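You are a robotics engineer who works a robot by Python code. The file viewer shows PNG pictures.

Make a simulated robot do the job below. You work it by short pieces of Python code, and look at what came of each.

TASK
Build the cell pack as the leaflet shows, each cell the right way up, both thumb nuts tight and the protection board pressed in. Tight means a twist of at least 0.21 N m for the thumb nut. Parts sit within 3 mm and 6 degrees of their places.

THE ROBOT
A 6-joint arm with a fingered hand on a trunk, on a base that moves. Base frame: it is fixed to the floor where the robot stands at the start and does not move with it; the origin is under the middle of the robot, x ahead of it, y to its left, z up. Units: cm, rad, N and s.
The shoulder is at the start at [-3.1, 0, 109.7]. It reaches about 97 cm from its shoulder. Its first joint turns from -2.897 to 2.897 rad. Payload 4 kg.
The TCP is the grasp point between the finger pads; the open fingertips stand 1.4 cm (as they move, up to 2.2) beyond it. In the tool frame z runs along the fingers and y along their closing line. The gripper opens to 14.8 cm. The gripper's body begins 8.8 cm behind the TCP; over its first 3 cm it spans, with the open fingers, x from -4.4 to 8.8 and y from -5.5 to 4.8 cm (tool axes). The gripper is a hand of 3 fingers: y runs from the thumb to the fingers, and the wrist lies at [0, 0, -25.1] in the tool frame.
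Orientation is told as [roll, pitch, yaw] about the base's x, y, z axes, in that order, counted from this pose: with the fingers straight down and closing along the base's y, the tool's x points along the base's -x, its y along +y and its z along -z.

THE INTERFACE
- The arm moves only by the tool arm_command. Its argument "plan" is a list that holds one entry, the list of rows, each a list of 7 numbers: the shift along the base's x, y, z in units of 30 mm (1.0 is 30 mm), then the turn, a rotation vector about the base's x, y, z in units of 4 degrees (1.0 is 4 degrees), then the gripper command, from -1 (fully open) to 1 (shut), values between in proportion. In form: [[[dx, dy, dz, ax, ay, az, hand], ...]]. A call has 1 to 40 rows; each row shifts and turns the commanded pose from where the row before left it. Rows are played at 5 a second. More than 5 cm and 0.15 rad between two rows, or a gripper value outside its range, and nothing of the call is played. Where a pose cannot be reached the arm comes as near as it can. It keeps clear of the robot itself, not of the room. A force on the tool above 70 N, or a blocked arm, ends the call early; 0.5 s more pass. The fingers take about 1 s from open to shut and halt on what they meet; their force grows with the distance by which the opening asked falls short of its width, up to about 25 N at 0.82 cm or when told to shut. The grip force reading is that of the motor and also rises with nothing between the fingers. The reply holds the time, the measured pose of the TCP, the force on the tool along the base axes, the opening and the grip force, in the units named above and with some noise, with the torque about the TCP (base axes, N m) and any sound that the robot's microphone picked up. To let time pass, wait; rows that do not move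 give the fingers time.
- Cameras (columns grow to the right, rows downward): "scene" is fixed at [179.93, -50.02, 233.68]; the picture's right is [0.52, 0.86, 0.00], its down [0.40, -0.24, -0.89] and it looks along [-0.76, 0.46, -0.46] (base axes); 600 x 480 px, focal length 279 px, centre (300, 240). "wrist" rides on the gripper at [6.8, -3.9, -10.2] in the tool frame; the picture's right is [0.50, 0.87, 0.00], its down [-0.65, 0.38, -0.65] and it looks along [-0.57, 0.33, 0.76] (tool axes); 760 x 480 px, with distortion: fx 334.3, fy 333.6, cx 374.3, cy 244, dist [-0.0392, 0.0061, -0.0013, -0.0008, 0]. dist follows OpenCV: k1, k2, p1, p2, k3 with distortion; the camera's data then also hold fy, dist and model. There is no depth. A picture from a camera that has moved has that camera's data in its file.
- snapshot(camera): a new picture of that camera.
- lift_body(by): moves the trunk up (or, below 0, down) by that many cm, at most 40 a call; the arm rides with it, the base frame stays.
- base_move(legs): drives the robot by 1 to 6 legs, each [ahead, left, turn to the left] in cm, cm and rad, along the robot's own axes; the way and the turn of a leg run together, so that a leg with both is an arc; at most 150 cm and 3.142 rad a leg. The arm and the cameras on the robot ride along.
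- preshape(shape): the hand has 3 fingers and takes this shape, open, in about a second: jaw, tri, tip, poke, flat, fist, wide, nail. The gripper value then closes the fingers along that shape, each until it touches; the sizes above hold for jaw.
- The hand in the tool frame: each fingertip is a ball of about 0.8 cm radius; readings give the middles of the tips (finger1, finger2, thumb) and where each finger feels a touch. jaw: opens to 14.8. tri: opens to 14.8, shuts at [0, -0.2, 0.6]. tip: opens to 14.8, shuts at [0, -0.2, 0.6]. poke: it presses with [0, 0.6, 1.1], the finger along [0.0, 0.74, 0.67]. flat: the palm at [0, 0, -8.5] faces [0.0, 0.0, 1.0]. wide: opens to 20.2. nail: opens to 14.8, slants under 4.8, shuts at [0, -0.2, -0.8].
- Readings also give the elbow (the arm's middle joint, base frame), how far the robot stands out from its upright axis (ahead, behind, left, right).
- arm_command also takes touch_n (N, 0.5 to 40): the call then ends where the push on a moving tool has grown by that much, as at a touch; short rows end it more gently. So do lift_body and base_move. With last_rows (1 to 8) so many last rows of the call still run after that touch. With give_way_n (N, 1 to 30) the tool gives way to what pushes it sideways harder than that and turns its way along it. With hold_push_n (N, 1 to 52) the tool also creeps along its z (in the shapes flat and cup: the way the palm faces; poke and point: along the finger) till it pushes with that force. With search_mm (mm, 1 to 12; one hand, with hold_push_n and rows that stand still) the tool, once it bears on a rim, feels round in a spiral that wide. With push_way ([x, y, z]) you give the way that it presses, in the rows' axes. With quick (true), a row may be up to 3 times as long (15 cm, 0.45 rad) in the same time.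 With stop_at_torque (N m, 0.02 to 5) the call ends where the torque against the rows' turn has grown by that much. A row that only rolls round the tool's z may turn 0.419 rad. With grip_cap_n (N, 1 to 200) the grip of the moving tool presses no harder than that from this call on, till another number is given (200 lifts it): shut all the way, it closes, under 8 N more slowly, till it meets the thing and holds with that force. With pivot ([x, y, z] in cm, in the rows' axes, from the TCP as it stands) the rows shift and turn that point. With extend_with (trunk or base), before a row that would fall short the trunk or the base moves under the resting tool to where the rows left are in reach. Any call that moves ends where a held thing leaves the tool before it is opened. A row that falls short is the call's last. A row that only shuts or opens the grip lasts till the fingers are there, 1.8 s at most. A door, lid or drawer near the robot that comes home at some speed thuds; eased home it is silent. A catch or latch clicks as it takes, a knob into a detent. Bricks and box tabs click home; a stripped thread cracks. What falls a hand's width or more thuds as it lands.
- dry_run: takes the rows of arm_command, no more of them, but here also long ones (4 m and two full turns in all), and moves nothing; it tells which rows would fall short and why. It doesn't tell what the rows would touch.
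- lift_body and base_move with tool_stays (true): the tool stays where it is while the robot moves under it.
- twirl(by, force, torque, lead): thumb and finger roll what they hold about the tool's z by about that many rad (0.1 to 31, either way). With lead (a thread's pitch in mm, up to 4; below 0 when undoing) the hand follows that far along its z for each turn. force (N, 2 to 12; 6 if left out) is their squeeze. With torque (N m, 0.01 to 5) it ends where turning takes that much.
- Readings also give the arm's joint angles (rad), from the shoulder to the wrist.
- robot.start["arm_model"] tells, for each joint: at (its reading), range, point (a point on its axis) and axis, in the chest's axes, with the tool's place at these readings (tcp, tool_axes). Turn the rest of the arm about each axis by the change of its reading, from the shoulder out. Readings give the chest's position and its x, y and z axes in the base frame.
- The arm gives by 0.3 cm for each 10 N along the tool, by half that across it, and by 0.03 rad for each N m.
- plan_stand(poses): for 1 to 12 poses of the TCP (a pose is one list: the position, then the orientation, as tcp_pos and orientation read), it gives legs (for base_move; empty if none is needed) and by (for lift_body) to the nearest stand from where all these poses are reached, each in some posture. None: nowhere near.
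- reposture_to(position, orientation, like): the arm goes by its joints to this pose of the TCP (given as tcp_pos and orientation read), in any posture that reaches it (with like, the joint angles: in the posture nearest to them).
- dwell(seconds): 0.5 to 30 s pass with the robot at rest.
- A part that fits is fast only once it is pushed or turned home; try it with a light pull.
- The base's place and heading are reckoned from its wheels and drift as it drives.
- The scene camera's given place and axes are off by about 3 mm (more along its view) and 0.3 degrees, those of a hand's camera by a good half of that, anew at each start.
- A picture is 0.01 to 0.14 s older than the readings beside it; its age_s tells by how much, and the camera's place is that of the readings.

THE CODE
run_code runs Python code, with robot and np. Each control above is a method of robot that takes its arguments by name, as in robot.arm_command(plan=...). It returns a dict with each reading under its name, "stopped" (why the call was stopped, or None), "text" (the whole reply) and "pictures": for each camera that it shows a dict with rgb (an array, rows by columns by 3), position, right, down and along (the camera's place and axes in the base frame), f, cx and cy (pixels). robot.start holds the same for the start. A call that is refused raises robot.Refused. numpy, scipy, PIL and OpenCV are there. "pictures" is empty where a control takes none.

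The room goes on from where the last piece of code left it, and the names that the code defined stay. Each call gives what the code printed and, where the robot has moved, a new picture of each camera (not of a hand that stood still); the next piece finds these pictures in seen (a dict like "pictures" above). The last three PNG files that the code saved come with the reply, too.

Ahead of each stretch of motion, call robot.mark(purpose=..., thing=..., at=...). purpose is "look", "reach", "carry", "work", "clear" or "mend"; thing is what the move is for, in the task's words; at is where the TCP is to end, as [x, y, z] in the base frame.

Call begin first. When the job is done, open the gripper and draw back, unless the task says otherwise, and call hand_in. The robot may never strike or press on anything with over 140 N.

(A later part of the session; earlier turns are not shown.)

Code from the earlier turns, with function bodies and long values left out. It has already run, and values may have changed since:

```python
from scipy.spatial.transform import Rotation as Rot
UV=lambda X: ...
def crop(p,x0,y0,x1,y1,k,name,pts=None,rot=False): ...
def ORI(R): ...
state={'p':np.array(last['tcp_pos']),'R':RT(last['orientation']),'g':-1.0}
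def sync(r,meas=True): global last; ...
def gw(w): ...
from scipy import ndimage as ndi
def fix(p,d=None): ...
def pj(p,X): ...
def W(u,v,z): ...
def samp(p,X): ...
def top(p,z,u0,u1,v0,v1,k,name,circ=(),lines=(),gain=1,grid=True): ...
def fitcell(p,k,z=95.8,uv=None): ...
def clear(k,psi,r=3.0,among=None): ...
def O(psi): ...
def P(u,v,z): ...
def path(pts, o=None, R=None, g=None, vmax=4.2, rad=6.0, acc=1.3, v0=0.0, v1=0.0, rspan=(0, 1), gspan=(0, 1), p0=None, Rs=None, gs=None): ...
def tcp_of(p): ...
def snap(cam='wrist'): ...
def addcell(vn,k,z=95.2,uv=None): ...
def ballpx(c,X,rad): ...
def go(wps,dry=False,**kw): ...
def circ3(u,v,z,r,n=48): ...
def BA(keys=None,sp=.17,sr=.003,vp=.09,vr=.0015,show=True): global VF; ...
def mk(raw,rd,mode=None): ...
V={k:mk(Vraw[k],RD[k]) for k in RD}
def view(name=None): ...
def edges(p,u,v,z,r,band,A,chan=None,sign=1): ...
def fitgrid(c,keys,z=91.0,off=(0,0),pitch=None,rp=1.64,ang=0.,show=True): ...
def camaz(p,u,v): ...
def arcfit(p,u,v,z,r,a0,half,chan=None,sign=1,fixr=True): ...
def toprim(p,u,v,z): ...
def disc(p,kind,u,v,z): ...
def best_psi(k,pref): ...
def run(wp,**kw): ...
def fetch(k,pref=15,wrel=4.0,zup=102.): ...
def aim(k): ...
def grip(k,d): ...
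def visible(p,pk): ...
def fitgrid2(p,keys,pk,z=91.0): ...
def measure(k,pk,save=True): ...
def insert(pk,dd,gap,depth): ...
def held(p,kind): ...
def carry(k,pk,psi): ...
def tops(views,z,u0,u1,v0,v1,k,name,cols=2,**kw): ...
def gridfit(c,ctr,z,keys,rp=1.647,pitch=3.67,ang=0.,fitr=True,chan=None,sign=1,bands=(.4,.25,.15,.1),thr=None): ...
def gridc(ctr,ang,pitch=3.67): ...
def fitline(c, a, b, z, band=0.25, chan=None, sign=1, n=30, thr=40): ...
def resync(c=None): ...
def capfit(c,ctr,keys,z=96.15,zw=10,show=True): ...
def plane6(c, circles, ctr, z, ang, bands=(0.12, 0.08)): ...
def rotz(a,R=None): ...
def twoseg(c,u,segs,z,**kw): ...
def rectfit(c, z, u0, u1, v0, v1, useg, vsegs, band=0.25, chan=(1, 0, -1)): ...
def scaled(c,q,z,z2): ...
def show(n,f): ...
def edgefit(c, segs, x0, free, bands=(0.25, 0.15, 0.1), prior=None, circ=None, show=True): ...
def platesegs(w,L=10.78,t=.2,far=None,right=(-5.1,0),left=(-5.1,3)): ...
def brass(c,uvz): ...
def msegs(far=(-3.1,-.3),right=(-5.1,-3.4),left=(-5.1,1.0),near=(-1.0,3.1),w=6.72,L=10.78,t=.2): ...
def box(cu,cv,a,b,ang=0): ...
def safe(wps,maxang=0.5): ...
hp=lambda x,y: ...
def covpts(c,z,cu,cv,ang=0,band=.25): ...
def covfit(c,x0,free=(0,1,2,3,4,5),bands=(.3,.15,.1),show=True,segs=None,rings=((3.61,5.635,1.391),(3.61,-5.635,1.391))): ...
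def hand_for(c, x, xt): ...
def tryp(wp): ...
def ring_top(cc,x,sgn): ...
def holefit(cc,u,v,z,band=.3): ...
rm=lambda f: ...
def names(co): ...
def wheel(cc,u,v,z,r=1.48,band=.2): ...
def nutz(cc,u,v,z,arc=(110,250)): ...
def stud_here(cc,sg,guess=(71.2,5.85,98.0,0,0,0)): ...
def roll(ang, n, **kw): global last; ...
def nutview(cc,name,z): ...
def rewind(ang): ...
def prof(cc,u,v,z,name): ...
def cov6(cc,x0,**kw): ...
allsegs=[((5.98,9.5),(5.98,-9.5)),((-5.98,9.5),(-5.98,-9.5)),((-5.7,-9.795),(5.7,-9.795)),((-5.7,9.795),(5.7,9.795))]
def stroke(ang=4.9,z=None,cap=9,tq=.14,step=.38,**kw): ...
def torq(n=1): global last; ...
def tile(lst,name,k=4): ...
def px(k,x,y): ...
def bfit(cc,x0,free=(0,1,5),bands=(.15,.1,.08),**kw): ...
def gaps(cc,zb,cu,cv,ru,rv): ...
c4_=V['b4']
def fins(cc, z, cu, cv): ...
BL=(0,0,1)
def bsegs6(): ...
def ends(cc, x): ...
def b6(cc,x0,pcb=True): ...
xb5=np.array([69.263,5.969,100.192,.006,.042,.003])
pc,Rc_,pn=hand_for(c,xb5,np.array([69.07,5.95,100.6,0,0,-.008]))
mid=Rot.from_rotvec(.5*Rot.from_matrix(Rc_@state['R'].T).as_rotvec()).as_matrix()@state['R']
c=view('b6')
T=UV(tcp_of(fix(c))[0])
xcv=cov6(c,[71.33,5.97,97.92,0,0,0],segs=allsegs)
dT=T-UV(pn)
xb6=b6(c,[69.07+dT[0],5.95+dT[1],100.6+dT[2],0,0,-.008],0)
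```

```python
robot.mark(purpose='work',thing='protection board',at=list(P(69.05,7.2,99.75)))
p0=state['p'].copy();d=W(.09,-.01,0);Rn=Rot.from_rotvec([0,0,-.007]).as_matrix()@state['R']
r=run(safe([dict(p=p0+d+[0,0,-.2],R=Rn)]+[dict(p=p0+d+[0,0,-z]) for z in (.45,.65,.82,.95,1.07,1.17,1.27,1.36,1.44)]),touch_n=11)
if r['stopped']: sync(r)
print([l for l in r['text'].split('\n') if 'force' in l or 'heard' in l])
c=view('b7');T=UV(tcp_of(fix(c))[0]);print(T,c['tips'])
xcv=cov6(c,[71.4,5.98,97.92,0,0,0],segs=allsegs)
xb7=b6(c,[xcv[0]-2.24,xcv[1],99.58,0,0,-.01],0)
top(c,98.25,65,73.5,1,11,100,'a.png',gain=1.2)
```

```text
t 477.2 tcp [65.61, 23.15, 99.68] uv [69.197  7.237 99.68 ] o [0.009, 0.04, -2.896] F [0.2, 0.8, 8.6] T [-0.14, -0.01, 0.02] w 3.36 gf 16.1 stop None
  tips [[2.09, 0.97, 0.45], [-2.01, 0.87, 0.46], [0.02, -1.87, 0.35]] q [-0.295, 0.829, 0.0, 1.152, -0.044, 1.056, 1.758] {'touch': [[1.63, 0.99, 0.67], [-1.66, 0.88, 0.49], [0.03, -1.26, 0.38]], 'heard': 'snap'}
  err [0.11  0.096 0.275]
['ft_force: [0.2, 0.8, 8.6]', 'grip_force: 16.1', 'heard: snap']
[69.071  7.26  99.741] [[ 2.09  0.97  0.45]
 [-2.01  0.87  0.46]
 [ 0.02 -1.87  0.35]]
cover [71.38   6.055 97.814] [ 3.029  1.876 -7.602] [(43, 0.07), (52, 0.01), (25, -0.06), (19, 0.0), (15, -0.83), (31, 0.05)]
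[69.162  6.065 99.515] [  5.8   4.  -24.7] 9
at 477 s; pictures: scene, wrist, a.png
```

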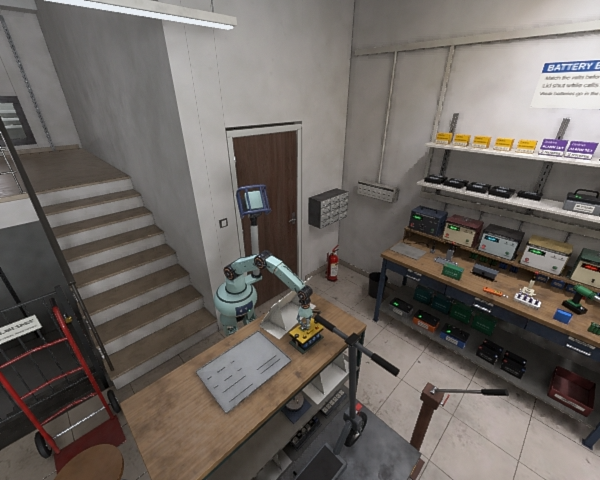

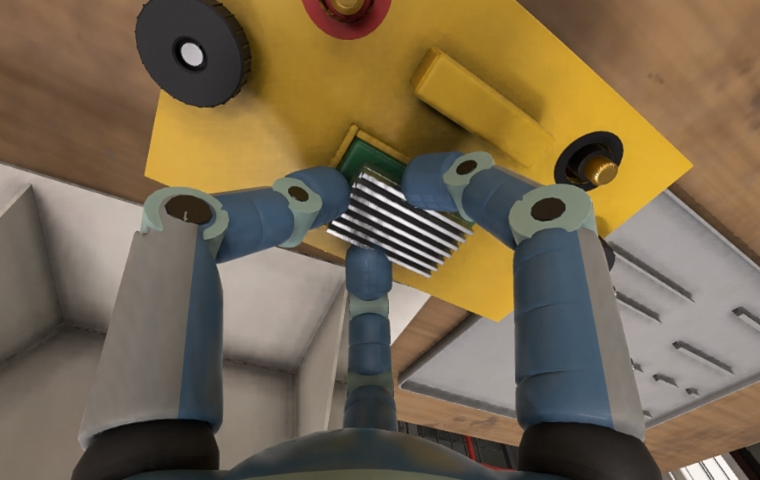

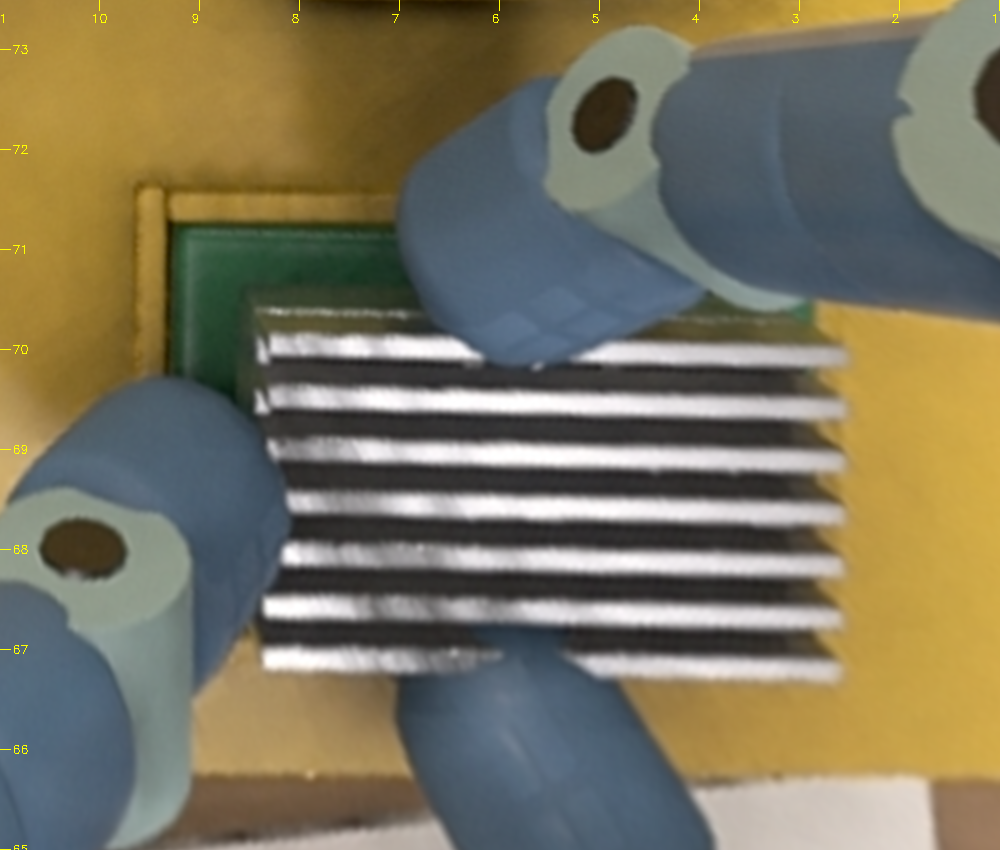

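```python
def brief_f(r): print('  ->',[l for l in r['text'].split('\n') if 'force' in l and 'grip' not in l or 'heard' in l])
p0=state['p'].copy()
r=go([dict(p=p0+[0,0,z]) for z in (.1,.2,.27)]+[dict(n=2)]);brief_f(r)
for i in range(3):
    fz=r['mean force'][2] if 'mean force' in r else r['ft_force'][2]
    if fz<-2.8 or 'pop' in r['text']: break
    dz=float(np.clip((fz+3.6)/33,.03,.12));p0=state['p'].copy()
    r=go([dict(p=p0+[0,0,dz/2]),dict(p=p0+[0,0,dz]),dict(n=2)]);brief_f(r)
c=view('b8');T=UV(tcp_of(fix(c))[0])
xcv=cov6(c,[71.4,5.98,97.92,0,0,0],segs=allsegs)
xb8=b6(c,[xcv[0]-2.22,xcv[1],xcv[2]+1.7,0,0,-.025],0)
```

```text
t 478.3 tcp [65.61, 23.15, 99.69] uv [69.197  7.237 99.69 ] o [0.011, 0.04, -2.896] F [-0.3, 0.1, 5.4] T [-0.11, 0.0, 0.03] w 3.36 gf 15.9 stop None
  tips [[2.09, 0.97, 0.45], [-2.01, 0.97, 0.39], [0.02, -1.87, 0.35]] q [-0.295, 0.829, 0.0, 1.15, -0.044, 1.058, 1.758] {'touch': [[1.58, 0.97, 0.5], [-1.52, 0.9, 0.56], [-0.03, -1.25, 0.32]]}
  err [0.11  0.096 0.015]
  -> ['ft_force: [-0.3, 0.1, 5.4]', 'mean force: [0.54, 0.02, 4.16]']
t 479.4 tcp [65.61, 23.16, 99.71] uv [69.199  7.247 99.71 ] o [0.011, 0.04, -2.895] F [0.0, 1.1, -0.1] T [-0.05, -0.01, 0.0] w 3.39 gf 15.8 stop None
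  tips [[2.09, 0.97, 0.45], [-2.01, 0.97, 0.39], [0.02, -1.87, 0.35]] q [-0.295, 0.829, 0.0, 1.15, -0.042, 1.059, 1.756] {'touch': [[1.61, 0.9, 0.5], [-1.45, 0.91, 0.54], [-0.05, -1.22, 0.31]]}
  err [ 0.113  0.106 -0.085]
  -> ['ft_force: [0.0, 1.1, -0.1]', 'mean force: [0.56, 0.43, 0.07]']
t 480.3 tcp [65.62, 23.17, 99.72] uv [69.211  7.254 99.72 ] o [0.011, 0.04, -2.895] F [-1.5, 0.3, -3.5] T [0.01, -0.03, 0.01] w 3.39 gf 15.1 stop None
  tips [[2.01, 1.02, 0.43], [-2.01, 0.97, 0.39], [0.02, -1.87, 0.35]] q [-0.295, 0.827, 0.0, 1.15, -0.042, 1.059, 1.756] {'touch': [[1.51, 0.92, 0.51], [-1.48, 1.03, 0.4], [-0.04, -1.29, 0.35]]}
  err [ 0.125  0.113 -0.187]
  -> ['ft_force: [-1.5, 0.3, -3.5]', 'mean force: [-0.32, 0.27, -2.44]']
t 481.2 tcp [65.56, 22.99, 99.9] uv [69.111  7.093 99.9  ] o [0.011, 0.038, -2.895] F [-1.4, -0.6, -5.1] T [-0.08, -0.03, 0.04] w 3.34 gf 16.2 stop None
  tips [[2.01, 1.02, 0.43], [-2.01, 0.97, 0.39], [0.02, -1.87, 0.35]] q [-0.295, 0.827, 0.0, 1.15, -0.042, 1.061, 1.756] {'touch': [[1.52, 1.03, 0.54], [-1.56, 1.04, 0.46], [-0.06, -1.34, 0.28]]}
  err [ 0.024 -0.048 -0.042]
  -> ['ft_force: [-1.4, -0.6, -5.1]', 'mean force: [-0.91, -0.51, -4.56]']
cover [71.365  5.913 97.91 ] [ 1.754  1.622 -6.535] [(43, 0.08), (54, 0.07), (25, -0.03), (18, -0.01), (15, -0.67), (32, -0.04)]
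[69.145  5.926 99.599] [  4.8   4.9 -23.9] 9
at 481 s; pictures: scene, wrist
```

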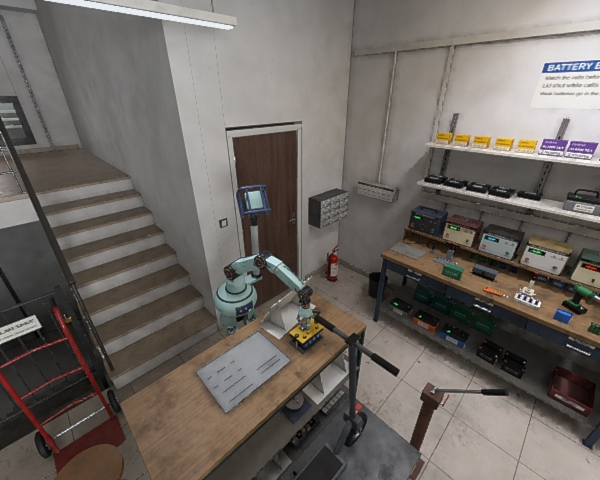

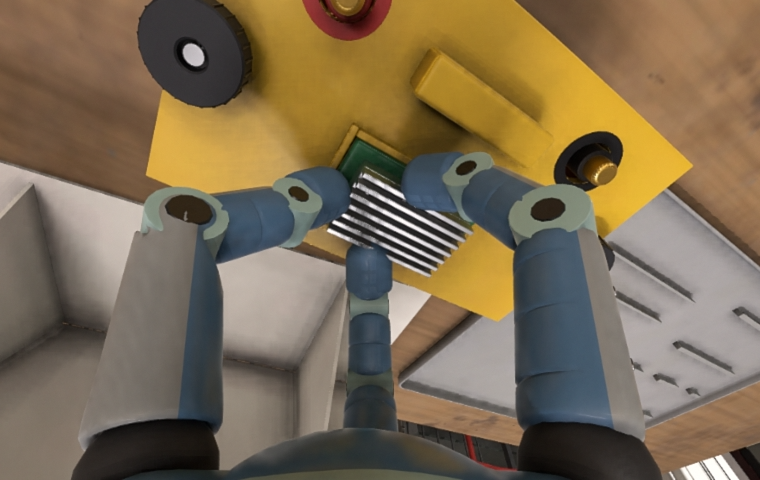

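```python
robot.mark(purpose='clear',thing='protection board',at=list(P(69,2,112)))
p0=state['p'].copy()
r=go([dict(p=p0+[0,0,-.13]),dict(g=gw(4.7))]);brief_f(r)
s=UV(state['p'])
wp=path([P(s[0],s[1],104),P(69,2,112)],o=O(-180),g=-1.0,vmax=3.2,rad=3.0,acc=.9,rspan=(.15,.9),gspan=(.3,1))
r=run(safe(wp));brief_f(r)
c=view('z0');T=UV(tcp_of(fix(c))[0]);print(T)
xcv=cov6(c,[71.4,5.95,97.92,0,0,0],segs=allsegs)
top(c,98.3,62,80,-7,18,45,'a.png',gain=1.2)
sc=snap('scene');crop(sc,190,270,350,420,6,'b.png')
```

```text
t 482.5 tcp [65.56, 22.99, 99.9] uv [69.111  7.093 99.9  ] o [0.009, 0.04, -2.895] F [0.8, 1.2, -0.2] T [-0.01, 0.0, 0.0] w 4.8 gf 0.0 stop None
  tips [[2.67, 1.57, 0.48], [-2.81, 1.64, 0.61], [-0.01, -3.07, 0.62]] q [-0.295, 0.829, 0.0, 1.15, -0.04, 1.059, 1.756] {}
  err [ 0.024 -0.048  0.088]
  -> ['ft_force: [0.8, 1.2, -0.2]']
t 484.6 tcp [66.61, 18.05, 112.0] uv [ 68.982   2.044 112.   ] o [0.0, 0.002, -2.9] F [-0.1, -0.8, 0.5] T [0.0, -0.01, 0.02] w 14.07 gf 0.1 stop None
  tips [[7.09, 4.19, 0.63], [-7.03, 4.07, 0.54], [-0.02, -8.04, 0.56]] q [-0.211, 0.731, 0.0, 0.972, -0.014, 1.368, 1.662] {}
  err [-0.018  0.044  0.   ]
  -> ['ft_force: [-0.1, -0.8, 0.5]']
[ 68.952   2.029 112.007]
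cover [71.408  6.042 97.915] [-1.682 -4.208 -5.188] [(13, 0.16), (78, 0.01), (38, -0.02), (9, 0.01), 0, (36, 0.12)]
at 485 s; pictures: scene, wrist, a.png, b.png
```

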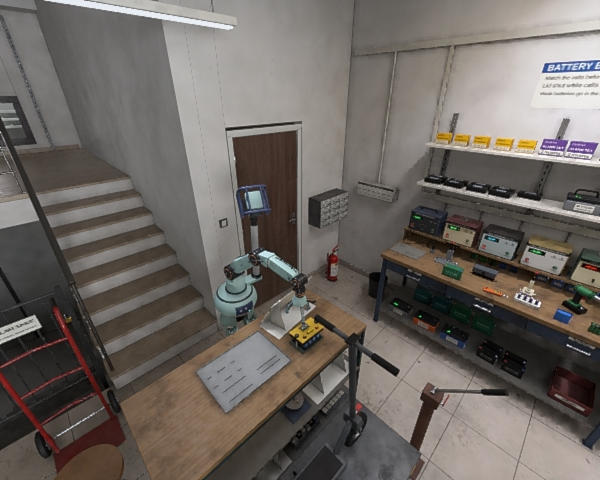

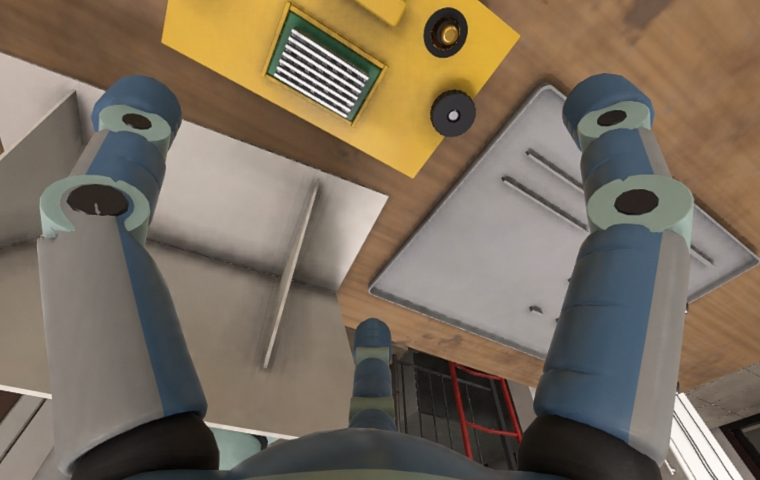

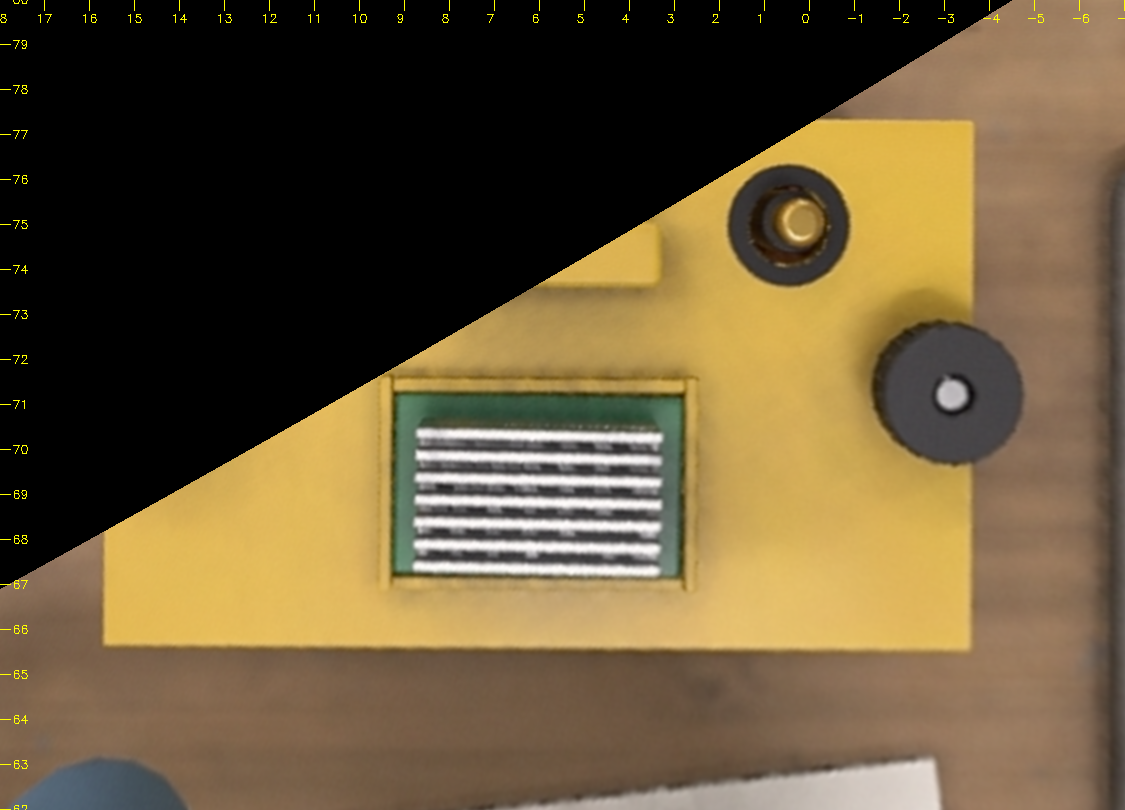

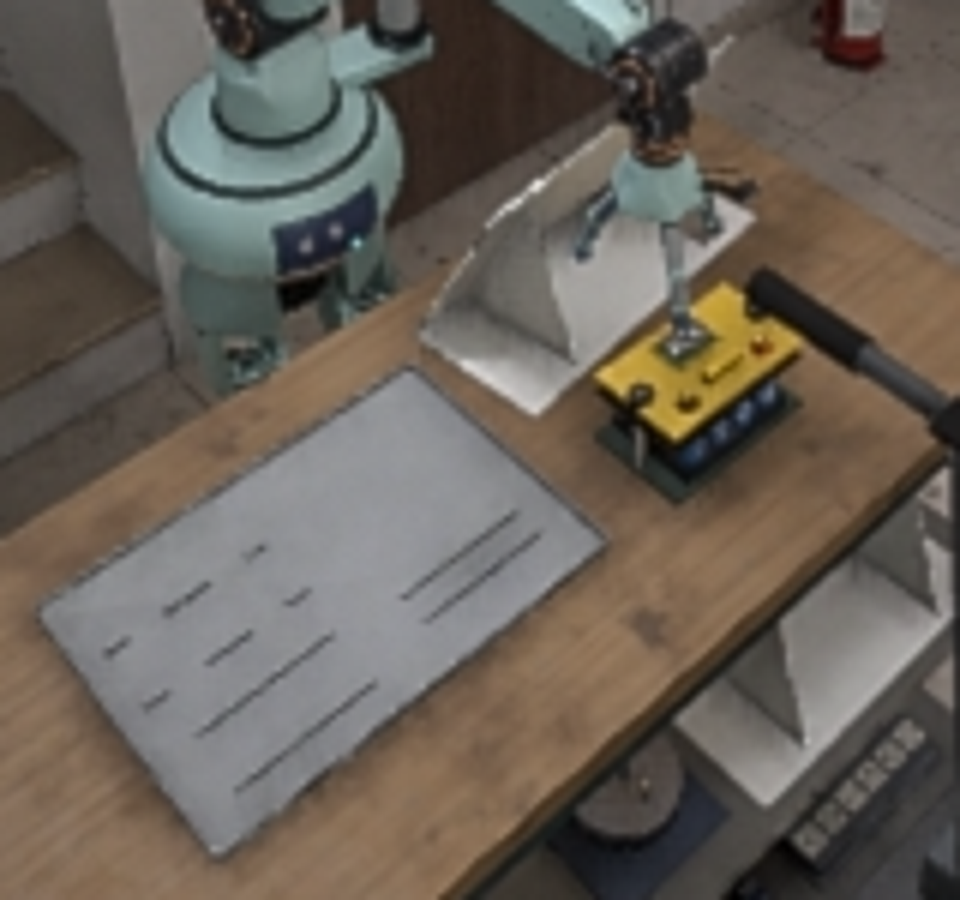

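Request:
hand_in()

```text
Handed in.
```

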